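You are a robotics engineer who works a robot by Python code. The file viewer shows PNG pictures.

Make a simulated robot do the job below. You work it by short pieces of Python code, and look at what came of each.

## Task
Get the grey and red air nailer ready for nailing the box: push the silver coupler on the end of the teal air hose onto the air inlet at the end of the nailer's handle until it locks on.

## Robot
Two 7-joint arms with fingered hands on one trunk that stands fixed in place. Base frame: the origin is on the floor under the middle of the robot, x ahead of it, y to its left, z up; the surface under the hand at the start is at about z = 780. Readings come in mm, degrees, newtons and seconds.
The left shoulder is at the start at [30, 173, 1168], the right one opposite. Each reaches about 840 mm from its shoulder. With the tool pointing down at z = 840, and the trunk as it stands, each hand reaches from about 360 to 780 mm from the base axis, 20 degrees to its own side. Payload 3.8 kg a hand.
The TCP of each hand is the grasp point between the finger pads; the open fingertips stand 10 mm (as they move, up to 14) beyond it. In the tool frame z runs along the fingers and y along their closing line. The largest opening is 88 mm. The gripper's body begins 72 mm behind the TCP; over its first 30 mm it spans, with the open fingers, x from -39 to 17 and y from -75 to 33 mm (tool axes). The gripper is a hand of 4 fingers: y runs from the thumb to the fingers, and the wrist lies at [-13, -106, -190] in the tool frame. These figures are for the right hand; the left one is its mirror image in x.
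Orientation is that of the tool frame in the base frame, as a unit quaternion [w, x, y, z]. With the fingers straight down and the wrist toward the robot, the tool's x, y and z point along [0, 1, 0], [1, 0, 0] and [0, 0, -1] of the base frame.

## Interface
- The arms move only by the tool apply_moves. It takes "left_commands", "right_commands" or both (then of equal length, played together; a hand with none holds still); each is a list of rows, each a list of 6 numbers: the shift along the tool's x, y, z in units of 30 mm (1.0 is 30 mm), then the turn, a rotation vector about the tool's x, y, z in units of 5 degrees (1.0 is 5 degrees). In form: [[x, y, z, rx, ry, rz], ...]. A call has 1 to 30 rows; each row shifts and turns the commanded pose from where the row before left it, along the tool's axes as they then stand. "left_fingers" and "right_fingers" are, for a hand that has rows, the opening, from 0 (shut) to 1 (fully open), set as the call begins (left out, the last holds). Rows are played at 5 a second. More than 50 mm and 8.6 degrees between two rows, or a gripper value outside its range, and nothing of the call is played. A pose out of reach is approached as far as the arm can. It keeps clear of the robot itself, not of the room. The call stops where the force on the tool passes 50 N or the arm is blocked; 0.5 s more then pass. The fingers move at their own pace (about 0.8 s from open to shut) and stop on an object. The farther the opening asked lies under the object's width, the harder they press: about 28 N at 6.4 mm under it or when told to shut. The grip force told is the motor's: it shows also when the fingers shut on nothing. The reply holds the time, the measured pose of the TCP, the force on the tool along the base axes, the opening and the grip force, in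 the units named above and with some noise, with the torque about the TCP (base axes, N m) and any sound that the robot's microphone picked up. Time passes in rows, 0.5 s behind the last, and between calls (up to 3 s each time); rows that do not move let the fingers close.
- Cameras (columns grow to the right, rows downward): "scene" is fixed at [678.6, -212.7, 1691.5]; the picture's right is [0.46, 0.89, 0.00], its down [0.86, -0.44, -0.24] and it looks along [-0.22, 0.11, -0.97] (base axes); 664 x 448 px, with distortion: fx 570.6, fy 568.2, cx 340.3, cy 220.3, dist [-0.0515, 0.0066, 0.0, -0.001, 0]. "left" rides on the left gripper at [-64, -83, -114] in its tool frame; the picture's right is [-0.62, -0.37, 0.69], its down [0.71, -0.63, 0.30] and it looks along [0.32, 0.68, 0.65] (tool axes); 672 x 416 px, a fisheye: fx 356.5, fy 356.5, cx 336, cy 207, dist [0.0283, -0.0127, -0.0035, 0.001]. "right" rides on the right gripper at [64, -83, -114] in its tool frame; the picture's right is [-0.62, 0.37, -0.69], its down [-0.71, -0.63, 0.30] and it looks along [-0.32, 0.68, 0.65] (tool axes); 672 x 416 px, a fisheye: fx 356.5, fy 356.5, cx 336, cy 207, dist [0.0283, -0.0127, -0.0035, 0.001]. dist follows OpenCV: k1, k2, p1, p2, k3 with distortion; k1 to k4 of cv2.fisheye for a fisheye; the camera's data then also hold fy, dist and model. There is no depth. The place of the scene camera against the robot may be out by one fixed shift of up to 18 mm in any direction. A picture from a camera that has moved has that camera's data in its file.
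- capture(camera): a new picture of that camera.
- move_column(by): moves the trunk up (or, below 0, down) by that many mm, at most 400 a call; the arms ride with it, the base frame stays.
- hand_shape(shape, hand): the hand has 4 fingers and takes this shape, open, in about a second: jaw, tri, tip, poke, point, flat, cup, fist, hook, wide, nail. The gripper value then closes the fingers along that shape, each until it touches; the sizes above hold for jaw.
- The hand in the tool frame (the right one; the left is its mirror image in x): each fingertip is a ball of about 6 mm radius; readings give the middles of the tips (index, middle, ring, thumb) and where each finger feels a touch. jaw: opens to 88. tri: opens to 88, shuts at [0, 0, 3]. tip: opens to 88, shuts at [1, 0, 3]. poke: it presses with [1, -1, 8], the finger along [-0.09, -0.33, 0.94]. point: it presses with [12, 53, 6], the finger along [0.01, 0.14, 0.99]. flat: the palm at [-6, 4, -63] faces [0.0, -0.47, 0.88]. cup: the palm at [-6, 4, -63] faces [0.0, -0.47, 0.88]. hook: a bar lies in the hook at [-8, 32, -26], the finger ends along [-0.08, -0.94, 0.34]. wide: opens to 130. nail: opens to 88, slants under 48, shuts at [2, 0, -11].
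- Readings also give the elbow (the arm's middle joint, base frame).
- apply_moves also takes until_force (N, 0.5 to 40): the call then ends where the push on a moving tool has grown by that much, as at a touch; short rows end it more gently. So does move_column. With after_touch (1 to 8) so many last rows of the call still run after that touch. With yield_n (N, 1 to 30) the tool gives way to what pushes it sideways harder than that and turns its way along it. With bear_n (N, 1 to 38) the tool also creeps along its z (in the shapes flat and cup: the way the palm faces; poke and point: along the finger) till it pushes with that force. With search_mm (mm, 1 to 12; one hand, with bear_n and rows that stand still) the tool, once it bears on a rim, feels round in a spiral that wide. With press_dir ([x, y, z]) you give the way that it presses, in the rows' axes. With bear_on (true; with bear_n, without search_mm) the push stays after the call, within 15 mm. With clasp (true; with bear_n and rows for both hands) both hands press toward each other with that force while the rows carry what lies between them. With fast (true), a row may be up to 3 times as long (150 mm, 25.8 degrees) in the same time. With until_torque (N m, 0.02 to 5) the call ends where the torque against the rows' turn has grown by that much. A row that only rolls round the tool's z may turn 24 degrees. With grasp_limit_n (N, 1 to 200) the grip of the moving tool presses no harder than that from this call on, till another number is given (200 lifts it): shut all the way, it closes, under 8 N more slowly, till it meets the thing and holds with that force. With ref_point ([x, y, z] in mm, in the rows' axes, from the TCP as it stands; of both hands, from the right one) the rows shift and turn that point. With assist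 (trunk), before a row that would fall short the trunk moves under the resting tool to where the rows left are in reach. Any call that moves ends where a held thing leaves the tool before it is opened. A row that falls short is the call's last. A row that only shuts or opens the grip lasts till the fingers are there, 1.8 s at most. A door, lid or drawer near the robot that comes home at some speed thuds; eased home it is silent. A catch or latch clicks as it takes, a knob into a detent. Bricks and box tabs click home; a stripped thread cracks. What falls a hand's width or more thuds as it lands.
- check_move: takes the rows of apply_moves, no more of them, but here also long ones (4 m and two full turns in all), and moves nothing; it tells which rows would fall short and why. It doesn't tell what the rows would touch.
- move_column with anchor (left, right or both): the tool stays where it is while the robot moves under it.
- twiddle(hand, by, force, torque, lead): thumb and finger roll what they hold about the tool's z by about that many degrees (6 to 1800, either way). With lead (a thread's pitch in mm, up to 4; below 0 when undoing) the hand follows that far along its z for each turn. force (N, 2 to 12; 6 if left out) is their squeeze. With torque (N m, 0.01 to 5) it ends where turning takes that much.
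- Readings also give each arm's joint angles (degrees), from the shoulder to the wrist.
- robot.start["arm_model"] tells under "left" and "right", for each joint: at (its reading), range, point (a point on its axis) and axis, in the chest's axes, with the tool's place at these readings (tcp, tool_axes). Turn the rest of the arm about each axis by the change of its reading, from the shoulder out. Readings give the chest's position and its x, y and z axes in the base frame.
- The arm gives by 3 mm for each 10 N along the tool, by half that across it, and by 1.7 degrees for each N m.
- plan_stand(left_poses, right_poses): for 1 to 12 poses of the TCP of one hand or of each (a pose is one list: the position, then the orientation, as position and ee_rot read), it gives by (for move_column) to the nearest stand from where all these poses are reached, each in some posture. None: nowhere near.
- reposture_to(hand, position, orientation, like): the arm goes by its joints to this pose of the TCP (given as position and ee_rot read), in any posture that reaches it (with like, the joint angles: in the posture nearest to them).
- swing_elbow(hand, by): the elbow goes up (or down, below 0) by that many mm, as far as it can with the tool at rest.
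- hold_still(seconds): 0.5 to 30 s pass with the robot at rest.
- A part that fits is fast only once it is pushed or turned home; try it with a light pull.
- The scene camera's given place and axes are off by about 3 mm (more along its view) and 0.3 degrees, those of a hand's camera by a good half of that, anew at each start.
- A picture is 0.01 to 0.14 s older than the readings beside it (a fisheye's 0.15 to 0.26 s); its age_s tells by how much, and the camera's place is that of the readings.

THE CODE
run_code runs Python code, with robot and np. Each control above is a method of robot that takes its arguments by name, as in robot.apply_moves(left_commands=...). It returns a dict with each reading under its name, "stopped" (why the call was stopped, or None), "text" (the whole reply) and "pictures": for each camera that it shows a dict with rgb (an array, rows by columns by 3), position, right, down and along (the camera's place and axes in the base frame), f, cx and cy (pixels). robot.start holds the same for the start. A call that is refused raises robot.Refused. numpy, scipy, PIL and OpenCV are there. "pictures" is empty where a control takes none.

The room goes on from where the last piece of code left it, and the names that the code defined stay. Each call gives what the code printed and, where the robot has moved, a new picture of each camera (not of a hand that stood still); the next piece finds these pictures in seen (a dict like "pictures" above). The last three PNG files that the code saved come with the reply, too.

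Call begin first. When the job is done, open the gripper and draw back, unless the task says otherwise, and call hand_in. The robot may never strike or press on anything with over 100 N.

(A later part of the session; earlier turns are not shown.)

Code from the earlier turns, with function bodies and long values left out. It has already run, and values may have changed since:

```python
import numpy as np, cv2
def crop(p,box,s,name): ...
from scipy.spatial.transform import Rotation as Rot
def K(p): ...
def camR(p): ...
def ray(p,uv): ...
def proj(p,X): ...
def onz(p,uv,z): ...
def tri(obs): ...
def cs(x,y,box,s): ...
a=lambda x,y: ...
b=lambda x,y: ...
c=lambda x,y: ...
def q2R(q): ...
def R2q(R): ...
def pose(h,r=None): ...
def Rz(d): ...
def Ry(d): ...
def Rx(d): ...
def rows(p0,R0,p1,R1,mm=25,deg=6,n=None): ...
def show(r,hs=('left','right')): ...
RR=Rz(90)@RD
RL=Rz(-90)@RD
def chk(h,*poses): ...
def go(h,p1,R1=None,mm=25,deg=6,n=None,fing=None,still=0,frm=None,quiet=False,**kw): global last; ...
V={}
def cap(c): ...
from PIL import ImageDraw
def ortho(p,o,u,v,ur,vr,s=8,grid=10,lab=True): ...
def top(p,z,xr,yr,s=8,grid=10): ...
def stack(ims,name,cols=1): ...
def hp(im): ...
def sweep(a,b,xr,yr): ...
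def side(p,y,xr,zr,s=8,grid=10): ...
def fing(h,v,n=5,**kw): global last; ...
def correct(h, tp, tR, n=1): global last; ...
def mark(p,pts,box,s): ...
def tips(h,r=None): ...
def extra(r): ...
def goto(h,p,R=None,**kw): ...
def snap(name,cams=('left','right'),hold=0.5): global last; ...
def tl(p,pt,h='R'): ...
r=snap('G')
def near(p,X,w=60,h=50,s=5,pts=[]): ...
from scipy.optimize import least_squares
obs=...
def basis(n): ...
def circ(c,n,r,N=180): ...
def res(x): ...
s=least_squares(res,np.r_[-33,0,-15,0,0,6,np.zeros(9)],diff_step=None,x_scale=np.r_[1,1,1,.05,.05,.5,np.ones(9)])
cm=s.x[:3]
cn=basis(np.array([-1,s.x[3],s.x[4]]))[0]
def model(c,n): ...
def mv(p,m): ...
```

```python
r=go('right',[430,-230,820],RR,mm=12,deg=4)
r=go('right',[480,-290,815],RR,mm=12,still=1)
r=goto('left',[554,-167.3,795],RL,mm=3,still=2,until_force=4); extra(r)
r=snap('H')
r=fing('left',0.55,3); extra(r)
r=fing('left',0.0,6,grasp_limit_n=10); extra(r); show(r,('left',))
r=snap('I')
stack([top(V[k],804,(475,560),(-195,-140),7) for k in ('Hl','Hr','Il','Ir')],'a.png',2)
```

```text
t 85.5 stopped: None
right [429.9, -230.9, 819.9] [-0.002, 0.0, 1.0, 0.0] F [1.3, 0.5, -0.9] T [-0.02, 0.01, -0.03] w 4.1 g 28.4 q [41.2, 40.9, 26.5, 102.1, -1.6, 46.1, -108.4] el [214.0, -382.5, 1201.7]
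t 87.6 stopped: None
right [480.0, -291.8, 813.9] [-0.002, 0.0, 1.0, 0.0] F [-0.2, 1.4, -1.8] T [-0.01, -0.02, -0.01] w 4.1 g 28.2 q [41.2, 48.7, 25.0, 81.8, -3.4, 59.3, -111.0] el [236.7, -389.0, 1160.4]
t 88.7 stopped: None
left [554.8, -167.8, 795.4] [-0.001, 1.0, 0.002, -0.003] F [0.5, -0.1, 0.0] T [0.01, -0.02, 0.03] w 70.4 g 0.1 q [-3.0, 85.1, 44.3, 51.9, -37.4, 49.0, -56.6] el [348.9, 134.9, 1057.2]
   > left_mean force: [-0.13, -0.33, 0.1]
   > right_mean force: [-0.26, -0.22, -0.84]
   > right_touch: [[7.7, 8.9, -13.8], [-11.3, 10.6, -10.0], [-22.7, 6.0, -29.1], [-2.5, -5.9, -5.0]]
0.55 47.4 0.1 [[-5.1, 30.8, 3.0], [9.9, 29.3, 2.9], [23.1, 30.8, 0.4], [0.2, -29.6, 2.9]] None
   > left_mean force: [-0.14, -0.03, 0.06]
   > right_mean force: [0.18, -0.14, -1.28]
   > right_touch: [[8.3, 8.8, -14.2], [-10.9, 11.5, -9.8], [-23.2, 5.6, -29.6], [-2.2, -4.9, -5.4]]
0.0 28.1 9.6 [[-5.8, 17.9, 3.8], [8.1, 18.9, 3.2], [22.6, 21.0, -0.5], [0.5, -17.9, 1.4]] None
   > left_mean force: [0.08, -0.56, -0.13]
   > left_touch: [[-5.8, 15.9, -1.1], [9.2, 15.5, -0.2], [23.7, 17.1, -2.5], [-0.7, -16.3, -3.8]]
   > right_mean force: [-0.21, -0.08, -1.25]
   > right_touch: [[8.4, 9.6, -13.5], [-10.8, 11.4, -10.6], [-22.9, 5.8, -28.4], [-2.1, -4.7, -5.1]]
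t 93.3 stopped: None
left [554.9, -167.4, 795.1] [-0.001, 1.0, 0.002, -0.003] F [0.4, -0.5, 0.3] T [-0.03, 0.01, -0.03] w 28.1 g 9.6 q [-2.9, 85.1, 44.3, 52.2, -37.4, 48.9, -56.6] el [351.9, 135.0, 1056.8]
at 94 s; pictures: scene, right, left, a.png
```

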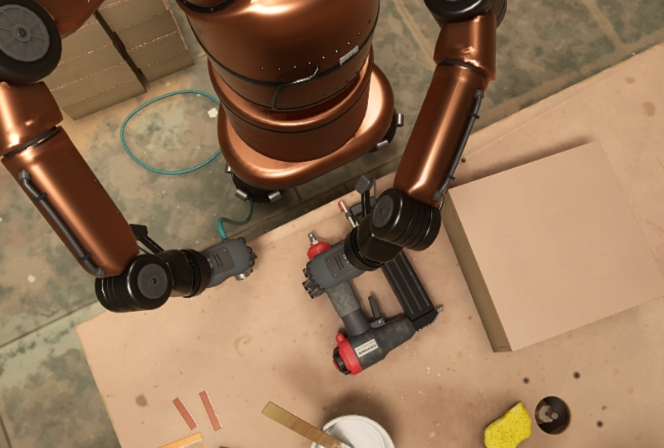

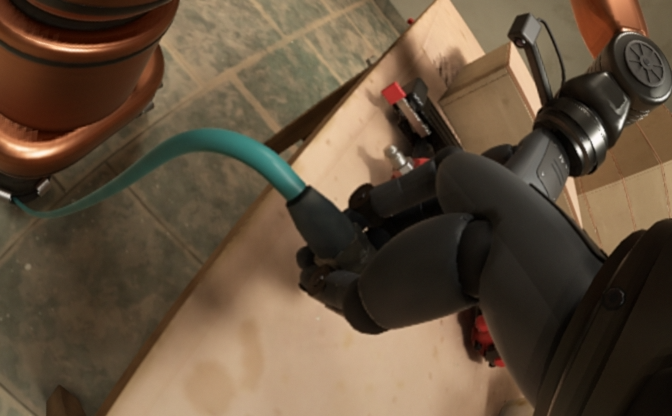

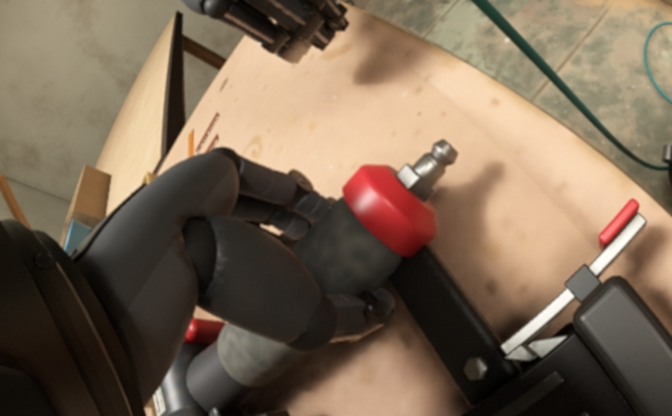

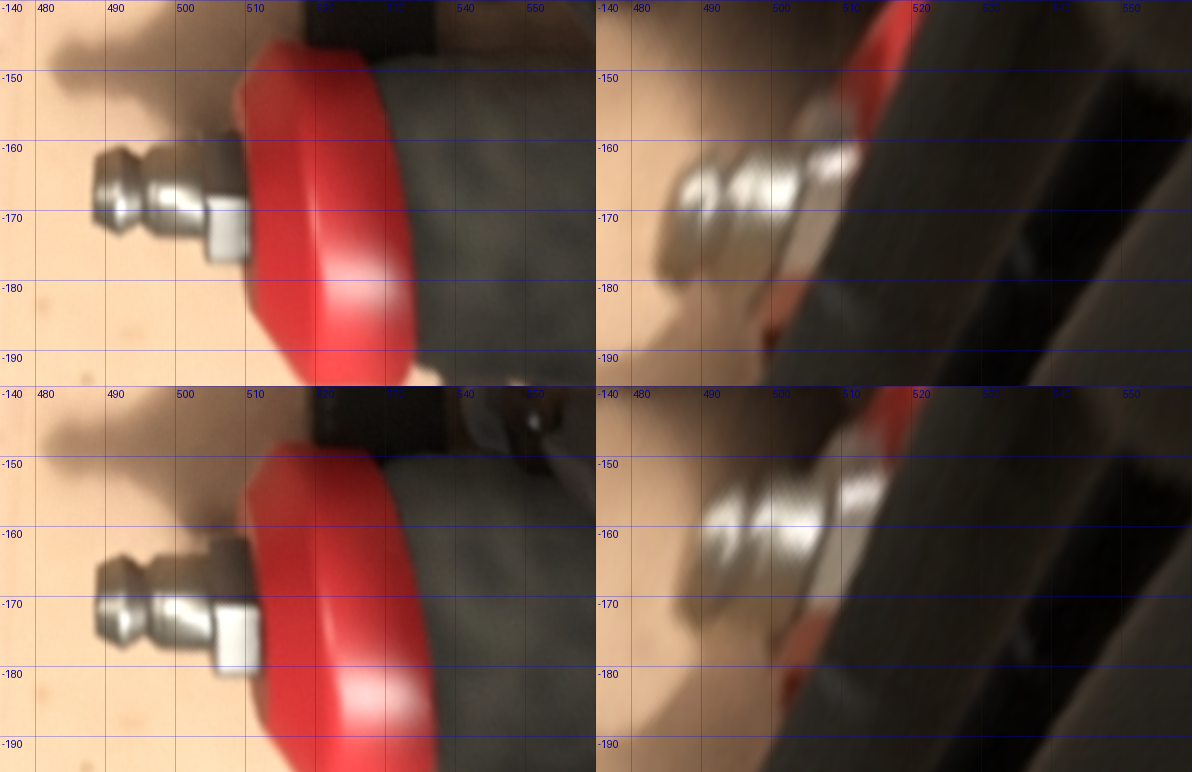

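```python
for g in (16,22,200):
    r=fing('left',0.0,4,grasp_limit_n=g); extra(r)
show(r,('left',))
r=snap('J')
stack([top(V[k],808,(475,560),(-195,-140),7) for k in ('Il','Ir','Jl','Jr')],'a.png',2)
```

```text
0.0 21.4 16.1 [[-5.2, 13.4, 1.7], [9.3, 11.6, 1.5], [22.0, 17.7, -0.8], [-0.5, -13.2, 0.9]] None
   > left_mean force: [0.24, 0.6, -0.18]
   > left_touch: [[-6.8, 20.3, -14.3], [10.1, 10.7, -3.6], [23.2, 15.7, -4.9], [-0.2, -15.1, -10.3]]
   > right_mean force: [-0.15, 0.14, -1.49]
   > right_touch: [[8.4, 9.5, -14.1], [-10.5, 11.5, -10.9], [-22.8, 5.9, -28.9], [-2.0, -5.0, -6.1]]
0.0 19.6 21.7 [[-5.2, 13.4, 1.7], [8.9, 11.1, 1.5], [23.0, 15.7, 0.2], [-0.8, -11.5, 1.5]] None
   > left_mean force: [-0.73, 0.55, -0.9]
   > left_touch: [[-6.6, 21.1, -15.3], [9.1, 10.3, -2.9], [22.8, 15.8, -5.3], [-0.2, -13.4, -10.5]]
   > right_mean force: [0.06, 0.2, -1.28]
   > right_touch: [[8.1, 9.3, -14.6], [-11.3, 12.0, -10.3], [-23.0, 6.2, -29.1], [-2.4, -4.6, -5.0]]
0.0 18.5 27.6 [[-5.2, 12.1, 2.0], [8.1, 8.5, 1.1], [23.4, 15.7, -0.3], [0.1, -9.5, -0.7]] None
   > left_mean force: [-0.46, -0.01, -2.91]
   > left_touch: [[-5.6, 21.4, -17.1], [9.3, 11.3, -5.1], [24.5, 16.8, -7.2], [0.0, -16.4, -17.8]]
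   > right_mean force: [-0.07, 0.35, -1.21]
   > right_touch: [[8.2, 9.4, -14.1], [-11.1, 11.5, -9.9], [-23.0, 5.8, -28.9], [0.3, -8.8, -17.0]]
t 96.8 stopped: None
left [554.6, -168.6, 794.0] [0.0, 1.0, 0.004, -0.005] F [0.4, 0.8, -3.2] T [-0.02, 0.1, 0.07] w 18.5 g 27.6 q [-3.0, 85.1, 44.2, 52.0, -37.3, 48.9, -56.4] el [351.7, 133.6, 1055.9]
at 97 s; pictures: scene, left, a.png
```

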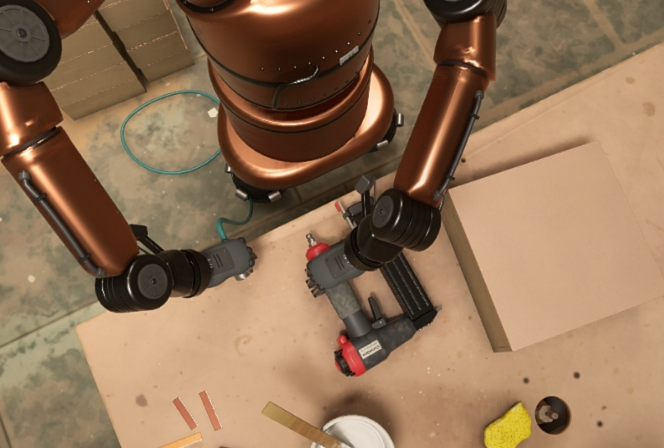

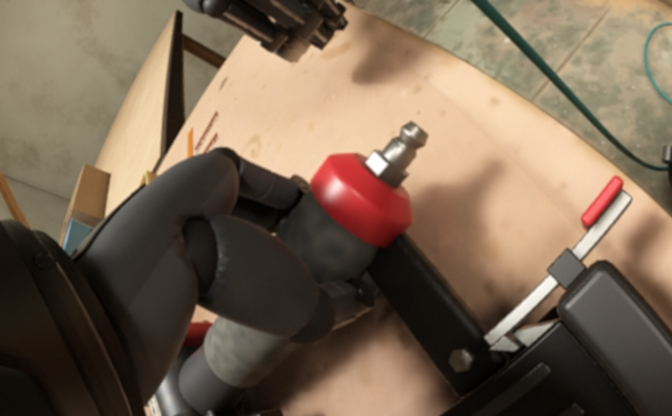

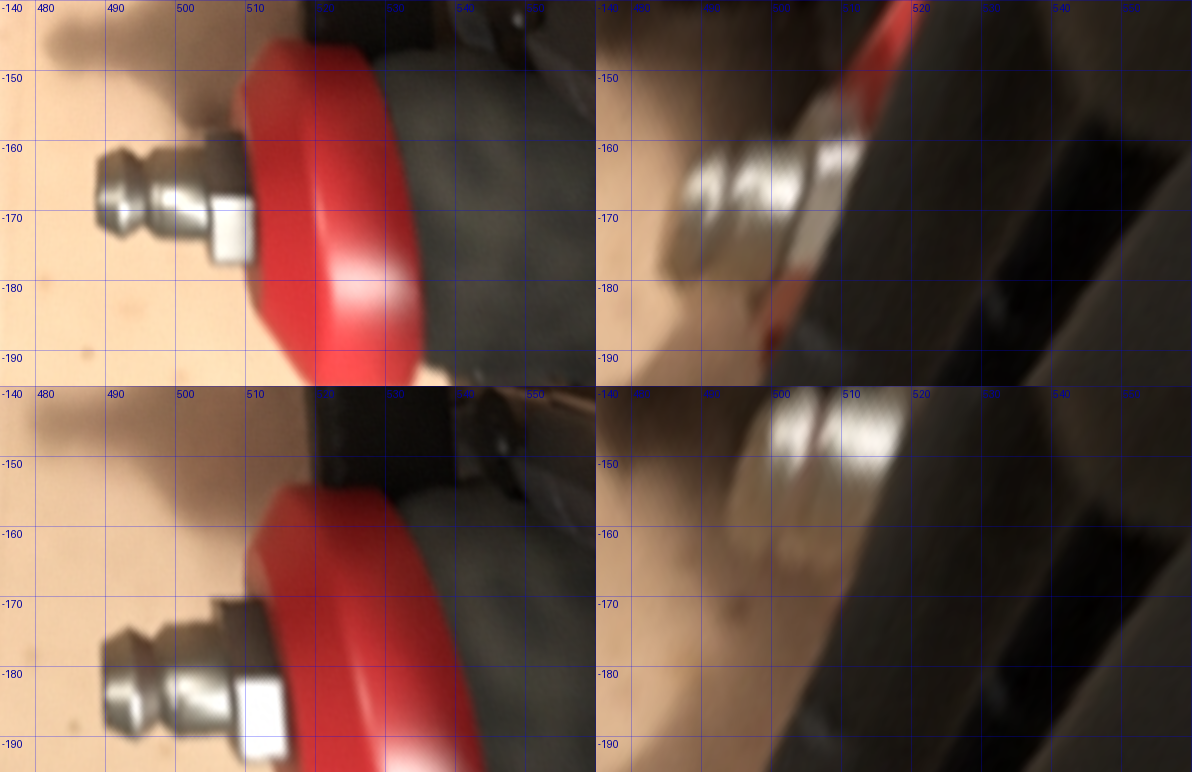

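```python
r=go('right',[510,-290,825],RR,mm=12,still=1)
r=snap('K',hold=1.5); show(r); extra(r)
def axview(p,c,n,ur,vr,s=8,grid=5):
    n=np.array(n,float);n/=np.linalg.norm(n);w=np.array(c)-p['position'];v=np.cross(n,w);v/=np.linalg.norm(v)
    if v[2]<0: v=-v
    im=ortho(p,c,n,v,ur,(vr,-vr),s,grid); d=ImageDraw.Draw(im,'RGBA'); d.line([(0,vr*s),(im.width,vr*s)],fill=(0,255,0,200))
    print('v',v); return im
pc=np.array([487.,-167.5,820]);pn=np.array([1,0,-0.045])
stack([axview(V[k],pc,pn,(-8,150),28,7,10) for k in ('Jl','Kl','Kr')],'a.png',1)
```

```text
t 98.3 stopped: None
right [508.5, -290.9, 822.5] [-0.002, 0.0, 1.0, 0.0] F [0.6, 0.0, -2.0] T [0.01, -0.09, 0.01] w 4.0 g 28.5 q [37.8, 52.1, 24.6, 72.7, -3.8, 64.4, -109.0] el [257.4, -378.7, 1148.0]
t 99.8 stopped: None
left [554.6, -168.4, 794.1] [-0.002, 1.0, 0.004, -0.005] F [0.6, 1.2, -3.8] T [0.11, 0.07, 0.09] w 17.7 g 27.7 q [-3.1, 85.1, 44.1, 52.0, -37.4, 48.9, -56.3] el [353.7, 137.5, 1055.8]
right [508.4, -290.8, 822.7] [-0.002, 0.0, 1.0, 0.0] F [0.1, -1.0, -1.3] T [-0.01, -0.06, 0.04] w 4.0 g 28.1 q [37.8, 52.0, 24.6, 72.8, -3.8, 64.3, -109.1] el [254.3, -382.7, 1147.2]
   > left_mean force: [0.01, 0.87, -3.31]
   > left_touch: [[-11.5, 18.8, -17.9], [9.7, 19.9, -15.6], [22.6, 17.0, -9.6], [-2.5, -16.4, -18.2]]
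   > right_mean force: [-0.07, 0.15, -1.11]
   > right_touch: [[8.0, 9.4, -14.1], [-11.3, 10.8, -10.7], [-23.4, 5.8, -29.0], [0.1, -9.0, -16.7]]
v [ 0.03 -0.73  0.69]
v [ 0.03 -0.73  0.69]
v [0.04 0.49 0.87]
at 100 s; pictures: scene, right, a.png
```

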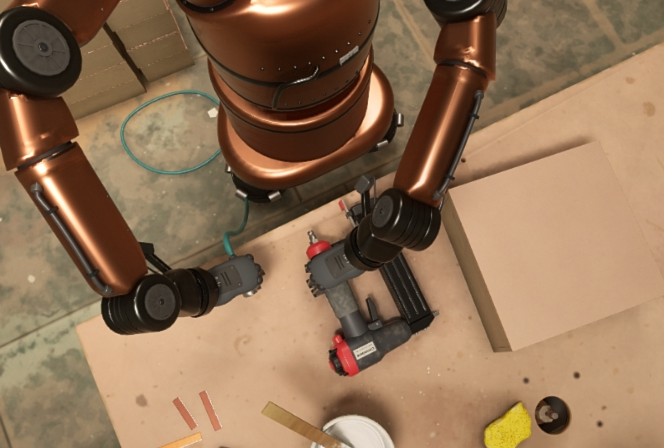

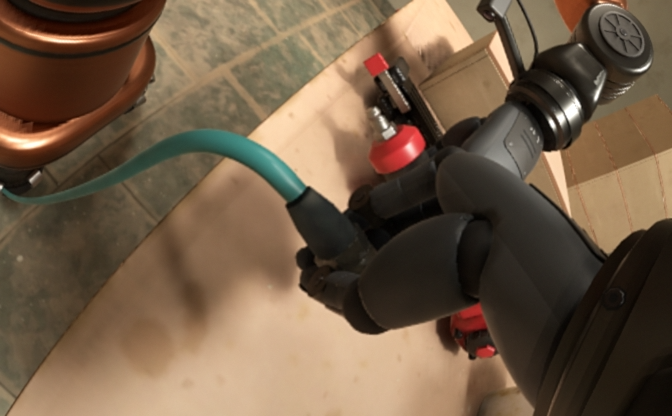

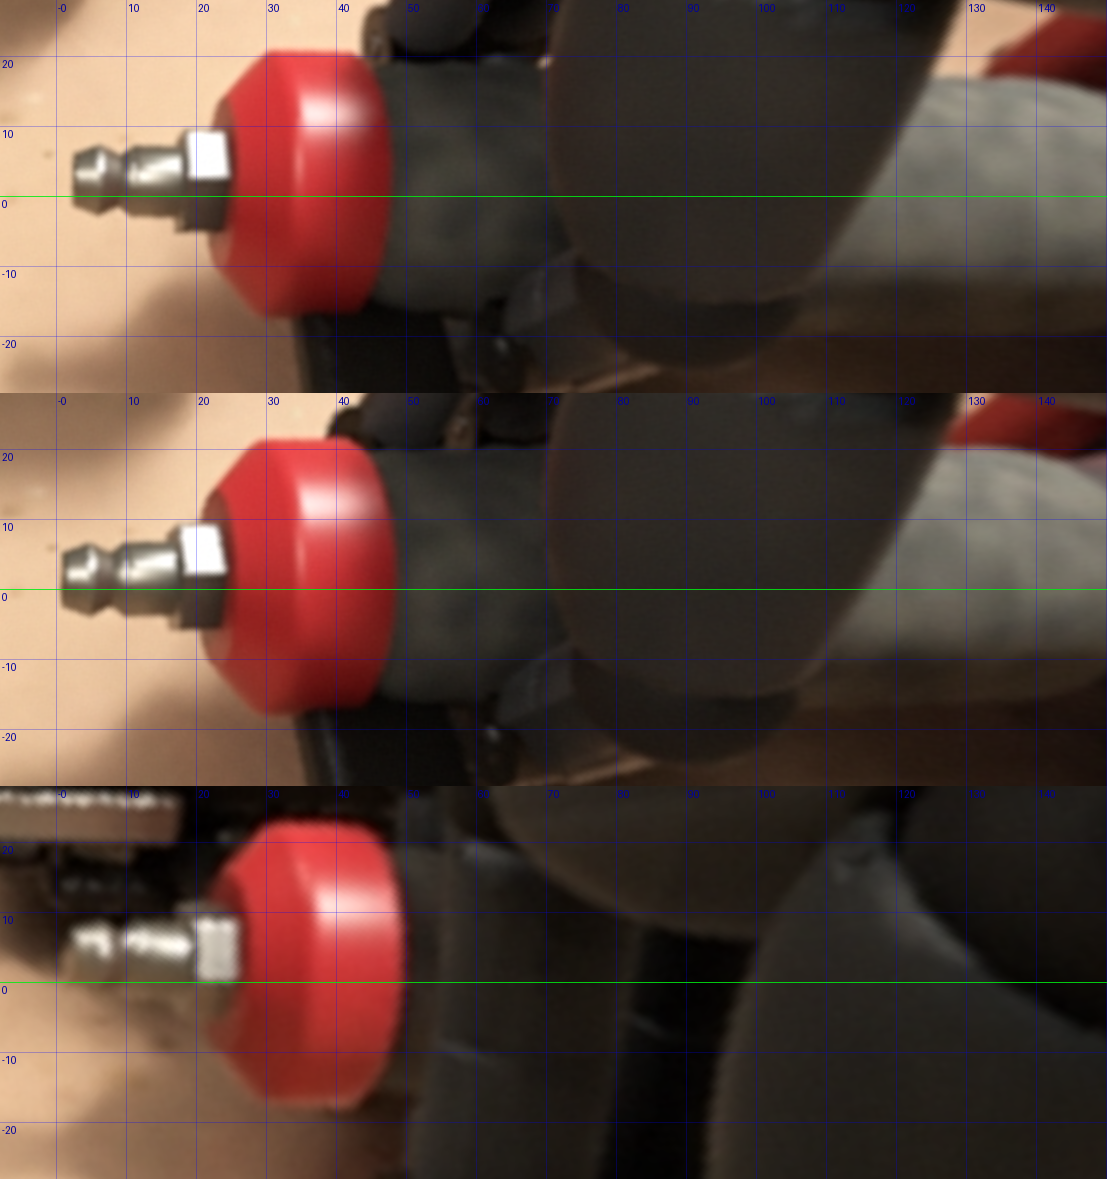

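```python
pc=np.array([488.,-165.8,823.7]);pn=np.array([1,-0.037,-0.07])
r=snap('M',hold=3); extra(r)
r=snap('N',('left','right','scene'),hold=3); show(r); extra(r)
stack([axview(V[k],pc,pn,(-8,150),24,7,10) for k in ('Kl','Ml','Nl','Nr')],'a.png',1)
stack([top(V[k],815,(440,740),(-240,-20),2.2,20) for k in ('s1','Ns')],'b.png',2)
```

```text
> left_mean force: [-0.11, 0.01, -3.27]
   > left_touch: [[-4.3, 19.9, -23.5], [8.5, 17.9, -16.6], [24.3, 21.4, -19.8], [0.5, -13.8, -21.8]]
   > right_mean force: [-0.25, -0.07, -1.29]
   > right_touch: [[8.2, 8.9, -14.2], [-11.4, 10.4, -10.1], [-23.3, 6.1, -29.0], [0.2, -9.5, -17.4]]
t 105.8 stopped: None
left [554.2, -167.5, 794.2] [-0.003, 1.0, 0.001, -0.004] F [-0.1, -0.5, -3.2] T [0.14, 0.03, -0.13] w 13.2 g 28.3 q [-3.2, 85.2, 44.2, 51.8, -37.4, 49.3, -56.6] el [351.7, 135.6, 1056.1]
right [508.3, -291.0, 822.7] [-0.002, 0.0, 1.0, 0.0] F [0.4, -0.3, -0.7] T [-0.01, -0.03, -0.03] w 4.0 g 27.7 q [37.8, 52.0, 24.6, 72.8, -3.8, 64.3, -109.1] el [254.3, -382.7, 1147.2]
   > left_mean force: [-0.17, -0.76, -3.1]
   > left_touch: [[-3.4, 20.3, -22.3], -, [23.9, 20.9, -20.0], [-0.1, -14.4, -21.7]]
   > right_mean force: [-0.17, -0.02, -1.39]
   > right_touch: [[7.8, 8.8, -14.4], [-11.5, 11.4, -10.5], [-23.0, 5.8, -29.3], [-0.5, -8.7, -17.2]]
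v [ 0.02 -0.72  0.69]
v [ 0.02 -0.72  0.69]
v [ 0.02 -0.73  0.69]
v [0.08 0.47 0.88]
at 106 s; pictures: scene, left, a.png, b.png
```

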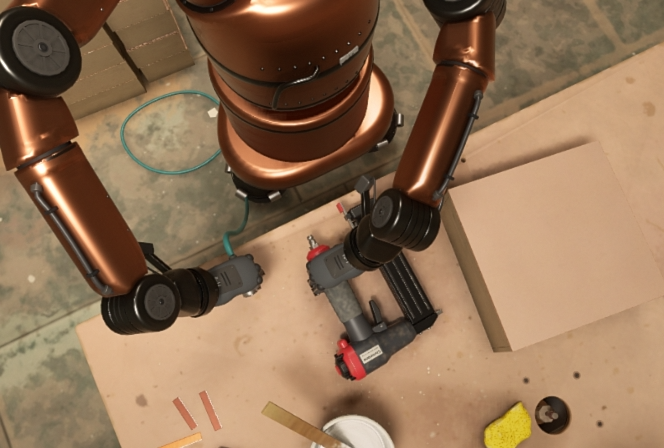

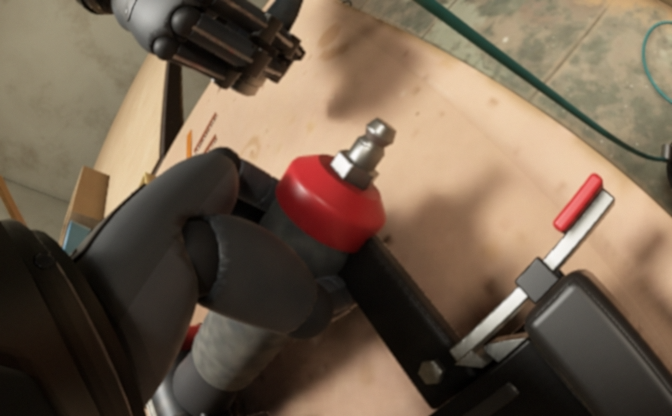

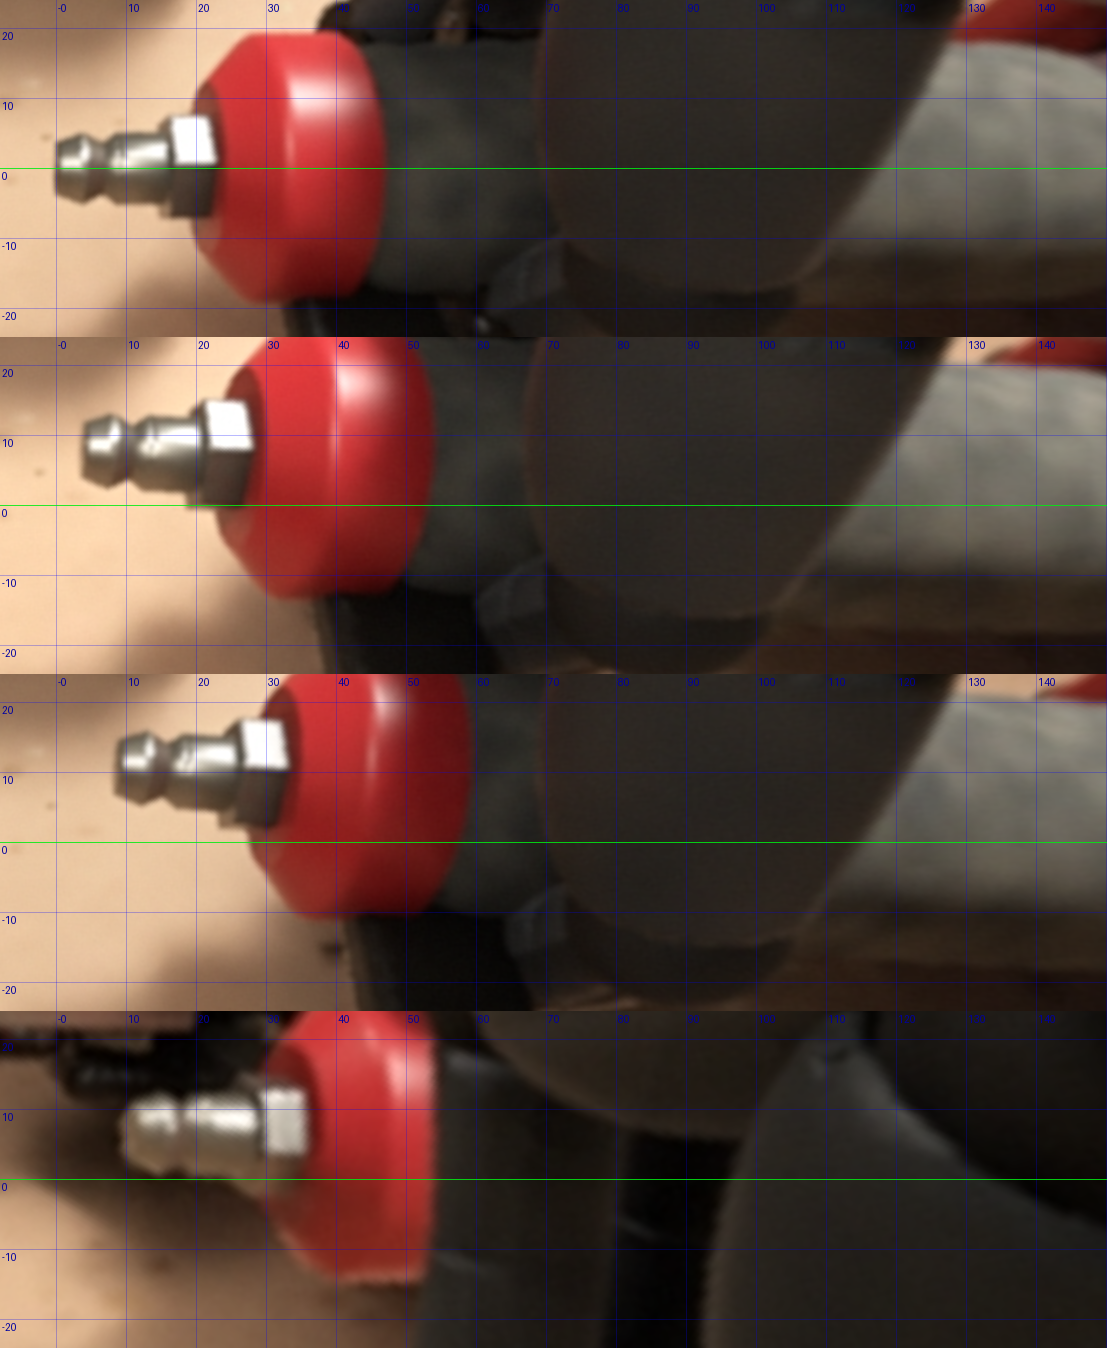

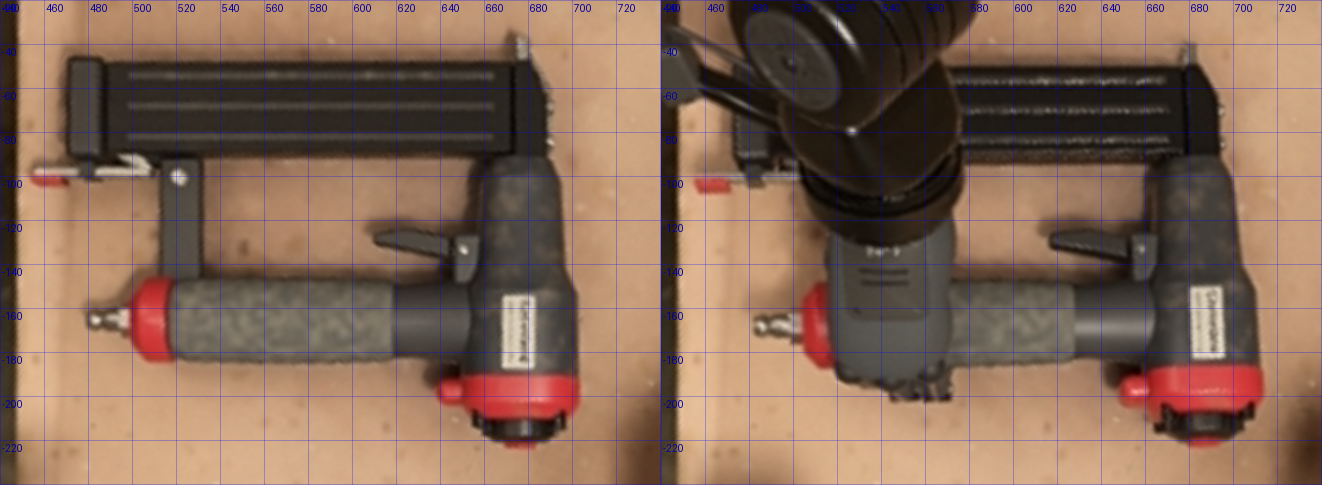

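```python
def redc(p):
    im=p['rgb'].astype(int); m=(im[...,0]>im[...,1]*2.0)&(im[...,0]>90)
    m[:,:250]=0;m[:,470:]=0;m[300:]=0
    ys,xs=np.nonzero(m); return round(xs.mean(),1),round(ys.mean(),1),len(xs)
for k in ('Jl','Kl','Ml','Nl'): print(k,redc(V[k]))
for i in range(5):
    r=snap('O',('left',),hold=1.5); print(r['time'],redc(V['Ol']),r['left_gripper_width'],r['left_fingertips'],r['left_touch'],r['left_mean force'],r['left_torque'])
```

```text
Jl (np.float64(361.5), np.float64(199.3), 5112)
Kl (np.float64(362.2), np.float64(197.1), 5638)
Ml (np.float64(338.4), np.float64(198.1), 6155)
Nl (np.float64(328.9), np.float64(201.7), 5807)
107.3 (np.float64(328.4), np.float64(202.6), 6057) 13.2 [[-2.0, 6.3, -0.1], [8.9, 3.3, -1.1], [22.3, 8.2, -2.6], [1.3, -5.2, -0.9]] [[-3.2, 20.4, -22.1], None, [23.5, 21.1, -19.8], [0.0, -14.2, -22.4]] [-0.47, -0.76, -3.12] [0.12, 0.02, -0.12]
108.8 (np.float64(330.5), np.float64(201.4), 6080) 12.7 [[-4.2, 6.2, -0.5], [8.9, 3.3, -1.1], [23.7, 7.9, -3.0], [0.5, -6.1, -1.1]] [[-5.5, 19.5, -23.4], None, [24.9, 21.0, -19.0], [0.1, -13.9, -21.6]] [0.25, -0.46, -3.11] [0.09, 0.1, -0.05]
110.3 (np.float64(330.7), np.float64(201.5), 5992) 12.5 [[-4.2, 6.8, 1.1], [8.9, 3.3, -1.1], [23.7, 7.9, -3.0], [0.5, -6.1, -1.1]] [[-5.4, 20.5, -24.6], None, [24.5, 21.0, -18.9], [-0.7, -13.8, -22.1]] [0.46, -0.16, -3.47] [0.11, 0.07, 0.01]
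111.8 (np.float64(333.2), np.float64(200.6), 6255) 11.6 [[-7.0, 6.0, 1.4], [8.9, 3.3, -1.1], [23.2, 9.1, -3.2], [-0.5, -6.6, -0.8]] [[-10.6, 20.7, -31.2], None, [26.3, 20.4, -19.6], [-1.1, -13.9, -22.2]] [-0.45, 0.3, -3.07] [0.13, 0.03, 0.03]
113.3 (np.float64(331.8), np.float64(198.8), 5806) 12.1 [[-7.5, 4.5, 0.0], [8.9, 3.3, -1.1], [23.4, 8.8, -2.6], [-1.3, -6.4, -0.1]] [[-10.3, 20.7, -31.1], None, [25.2, 21.6, -20.3], [-1.2, -15.4, -22.7]] [0.9, 0.59, -3.21] [0.09, 0.1, 0.1]
at 113 s; pictures: scene
```

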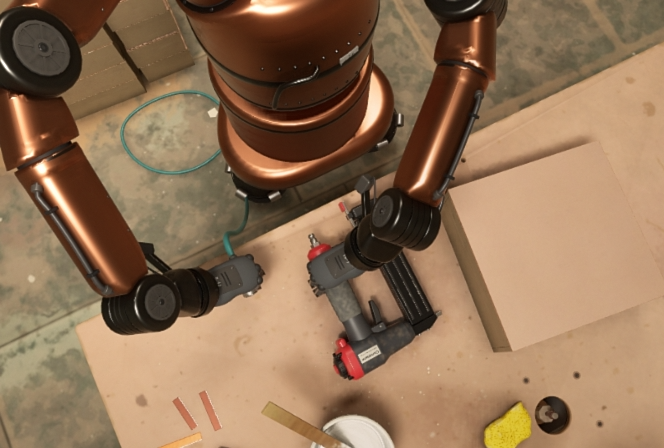

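```python
r=go('right',[522,-285,835],RR,mm=12,still=1)
r=snap('P',('left','right','scene'),hold=1.0); print(redc(V['Pl']),r['left_gripper_width'])
pc=np.array([496.,-170,835]);pn=np.array([1,0.0,-0.14])
stack([axview(V[k],pc,pn,(-8,150),24,7,10) for k in ('Pl','Pr')],'a.png',1)
stack([top(V[k],815,(440,740),(-240,-20),3.5,20) for k in ('Ps',)],'b.png',1)
```

```text
t 114.1 stopped: None
right [521.5, -286.3, 832.3] [-0.002, 0.0, 1.0, 0.0] F [-0.9, -0.1, -1.8] T [0.02, -0.04, -0.02] w 4.0 g 28.0 q [35.9, 52.9, 24.6, 69.3, -3.9, 66.5, -107.6] el [263.1, -372.2, 1146.9]
(np.float64(333.8), np.float64(198.9), 6308) 12.6
v [ 0.11 -0.64  0.76]
v [0.12 0.47 0.87]
at 115 s; pictures: scene, right, a.png, b.png
```

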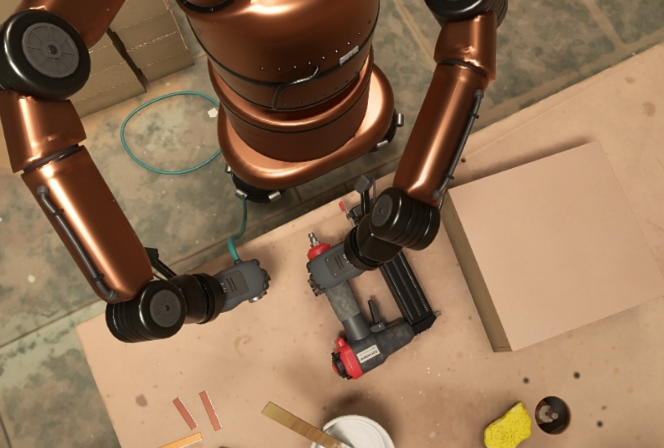

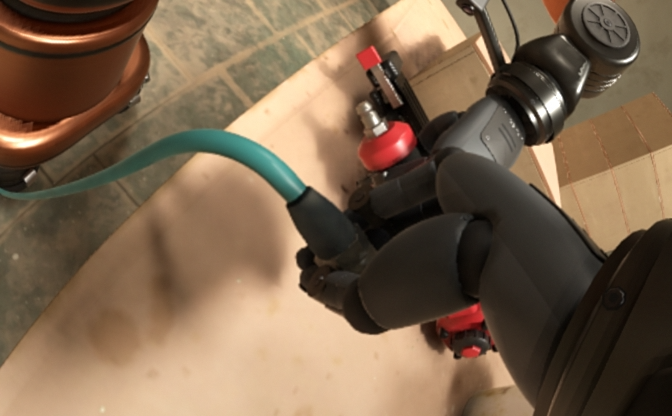

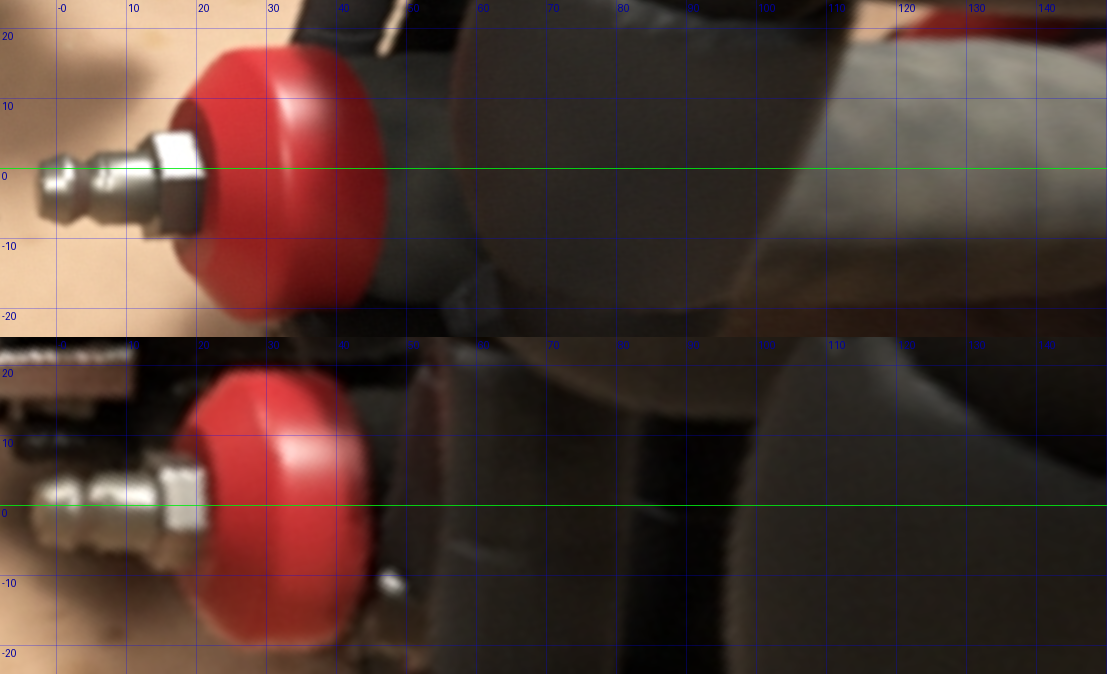

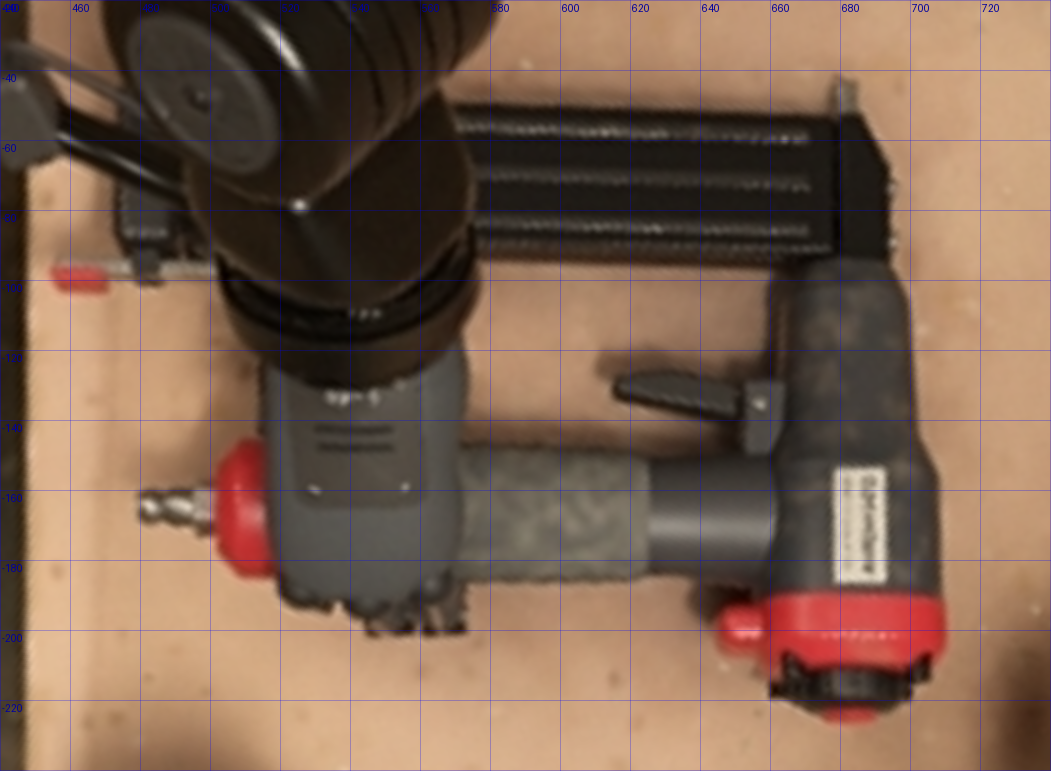

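```python
pc=np.array([493.2,-168.2,832.9]); pn=np.array([1,-0.011,-0.112]); pn/=np.linalg.norm(pn)
def align(R,n_tool,a):
    v=R@n_tool; ax_=np.cross(v,a); return Rot.from_rotvec(ax_/np.linalg.norm(ax_)*np.arcsin(np.linalg.norm(ax_))).as_matrix()@R
RI=align(RR,cn,pn); print(RI)
def tcp_for(d): return pc+pn*d-RI@cm
print(tcp_for(-15))
r=goto('right',[440,-270,825],RI,mm=15)
r=go('right',tcp_for(-30),RI,mm=12,still=1)
r=goto('right',tcp_for(-15),RI,mm=4,still=2,until_force=3)
r=snap('Q',('left','right','scene')); extra(r); print('mouth',tl(V['Ql'],cm),'want',pc-15*pn, redc(V['Ql']))
stack([axview(V[k],pc,pn,(-90,50),24,8,10) for k in ('Ql','Qr')],'a.png',1)
stack([top(V[k],825,(420,560),(-210,-130),7,10) for k in ('Qs',)],'b.png',1)
```

```text
[[-1.    0.03 -0.06]
 [ 0.03  1.   -0.  ]
 [ 0.06 -0.   -1.  ]]
[ 445.81 -170.25  819.78]
t 116.7 stopped: None
right [439.8, -270.8, 826.1] [-0.027, 0.014, 1.0, 0.001] F [0.6, 0.8, -2.2] T [0.0, -0.04, -0.03] w 4.0 g 28.4 q [42.6, 42.3, 25.4, 93.8, -1.8, 54.9, -108.1] el [217.7, -389.3, 1191.8]
t 119.2 stopped: None
right [431.4, -170.9, 823.5] [-0.028, 0.014, 1.0, 0.002] F [-0.2, -0.9, -1.4] T [0.01, -0.07, 0.03] w 4.0 g 27.9 q [33.0, 41.6, 24.7, 104.9, 0.3, 41.9, -100.5] el [238.7, -358.0, 1206.8]
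t 120.9 stopped: None
right [445.9, -170.4, 819.5] [-0.03, 0.014, 0.999, -0.002] F [0.0, -0.6, -1.2] T [-0.03, -0.03, 0.01] w 4.0 g 27.7 q [31.2, 43.6, 23.9, 101.2, -0.4, 43.2, -99.3] el [247.3, -352.9, 1199.2]
   > left_mean force: [0.24, -0.99, -3.39]
   > left_touch: [[-6.4, 21.6, -33.1], -, [24.8, 21.2, -21.3], [-1.0, -14.9, -24.0]]
   > right_mean force: [-0.15, -0.31, -1.27]
   > right_touch: [[8.4, 9.1, -15.0], [-10.7, 11.7, -10.9], [-22.5, 6.4, -29.2], [-0.7, -9.4, -17.1]]
mouth [ 478.39 -167.9   834.39] want [ 478.29 -168.04  834.57] (np.float64(326.7), np.float64(200.8), 5807)
v [ 0.08 -0.66  0.74]
v [0.08 0.74 0.66]
at 121 s; pictures: scene, right, a.png, b.png
```

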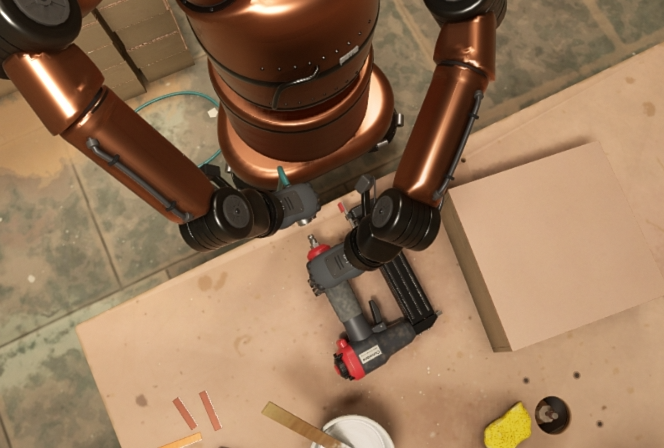

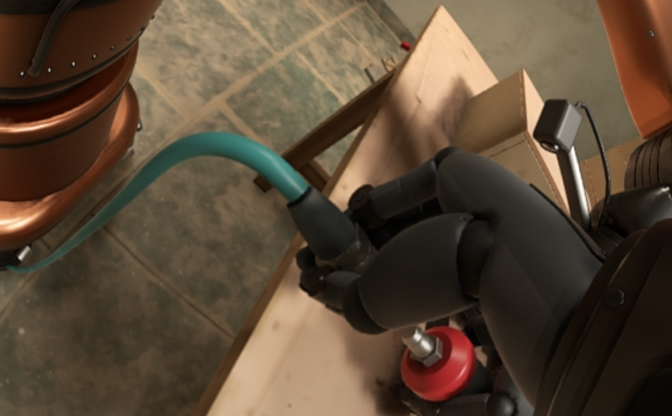

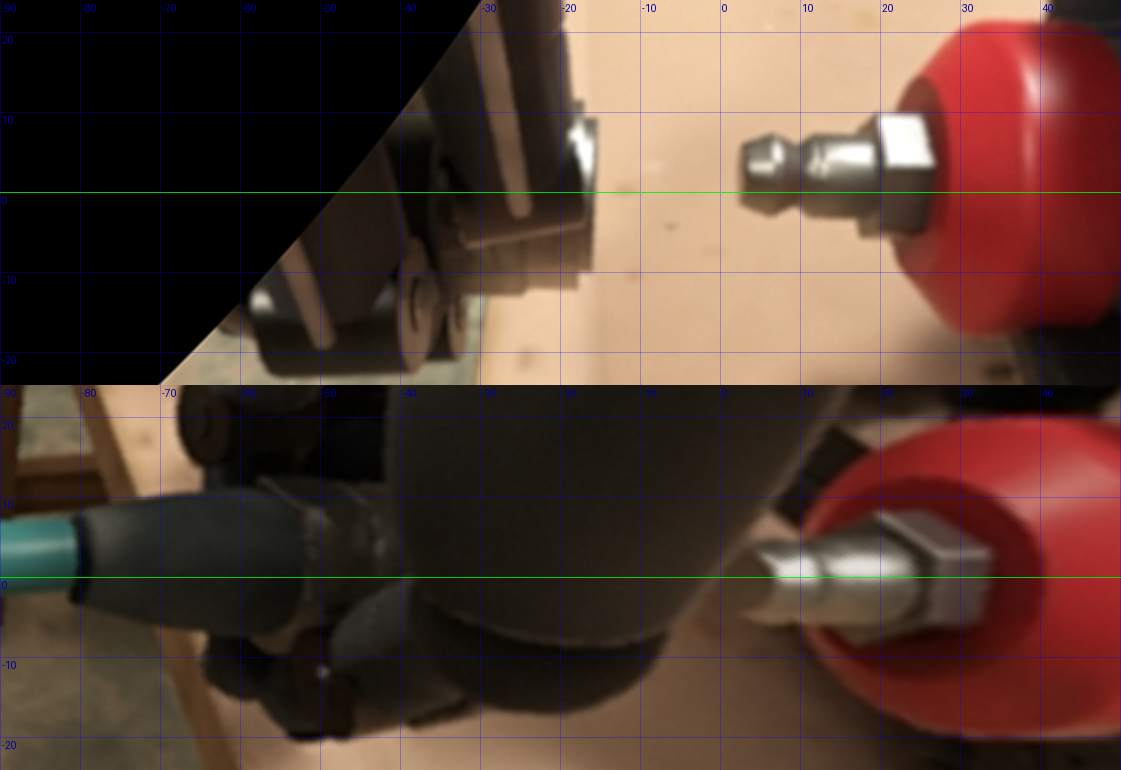

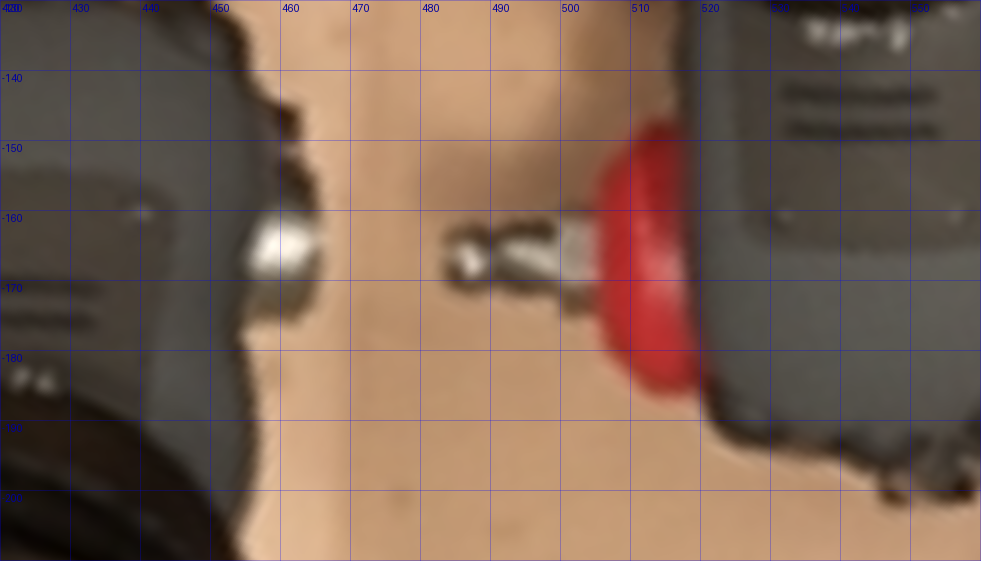

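```python
pc=pc+pn*2.5+np.array([0,-3.4,0.3])
r=go('right',tcp_for(-4),RI,mm=4,still=2,until_force=3)
r=snap('Q',('left','right','scene')); extra(r); print('mouth',tl(V['Ql'],cm),'want',pc-4*pn, redc(V['Ql']))
stack([axview(V[k],pc,pn,(-80,50),24,8,10) for k in ('Ql','Qr')],'a.png',1)
stack([top(V[k],825,(430,540),(-200,-140),7,10) for k in ('Qs',)],'b.png',1)
```

```text
t 122.8 stopped: None
right [459.0, -174.0, 819.5] [-0.03, 0.014, 0.999, -0.002] F [-1.2, -0.5, -1.4] T [-0.01, -0.04, 0.02] w 4.0 g 27.8 q [30.7, 45.2, 23.6, 97.6, -0.8, 45.3, -99.2] el [256.5, -352.2, 1192.4]
   > left_mean force: [0.51, -0.54, -3.22]
   > left_touch: [[-6.0, 21.1, -32.9], -, [22.8, 21.1, -20.4], [-1.1, -14.7, -23.3]]
   > right_mean force: [-0.12, 0.13, -1.06]
   > right_touch: [[8.1, 9.1, -15.5], [-11.1, 10.4, -9.6], [-22.9, 6.2, -28.9], [-0.8, -9.6, -17.2]]
mouth [ 491.49 -171.8   834.39] want [ 491.71 -171.58  833.37] (np.float64(326.1), np.float64(202.1), 5729)
v [ 0.08 -0.65  0.76]
v [0.08 0.74 0.66]
at 123 s; pictures: scene, right, a.png, b.png
```

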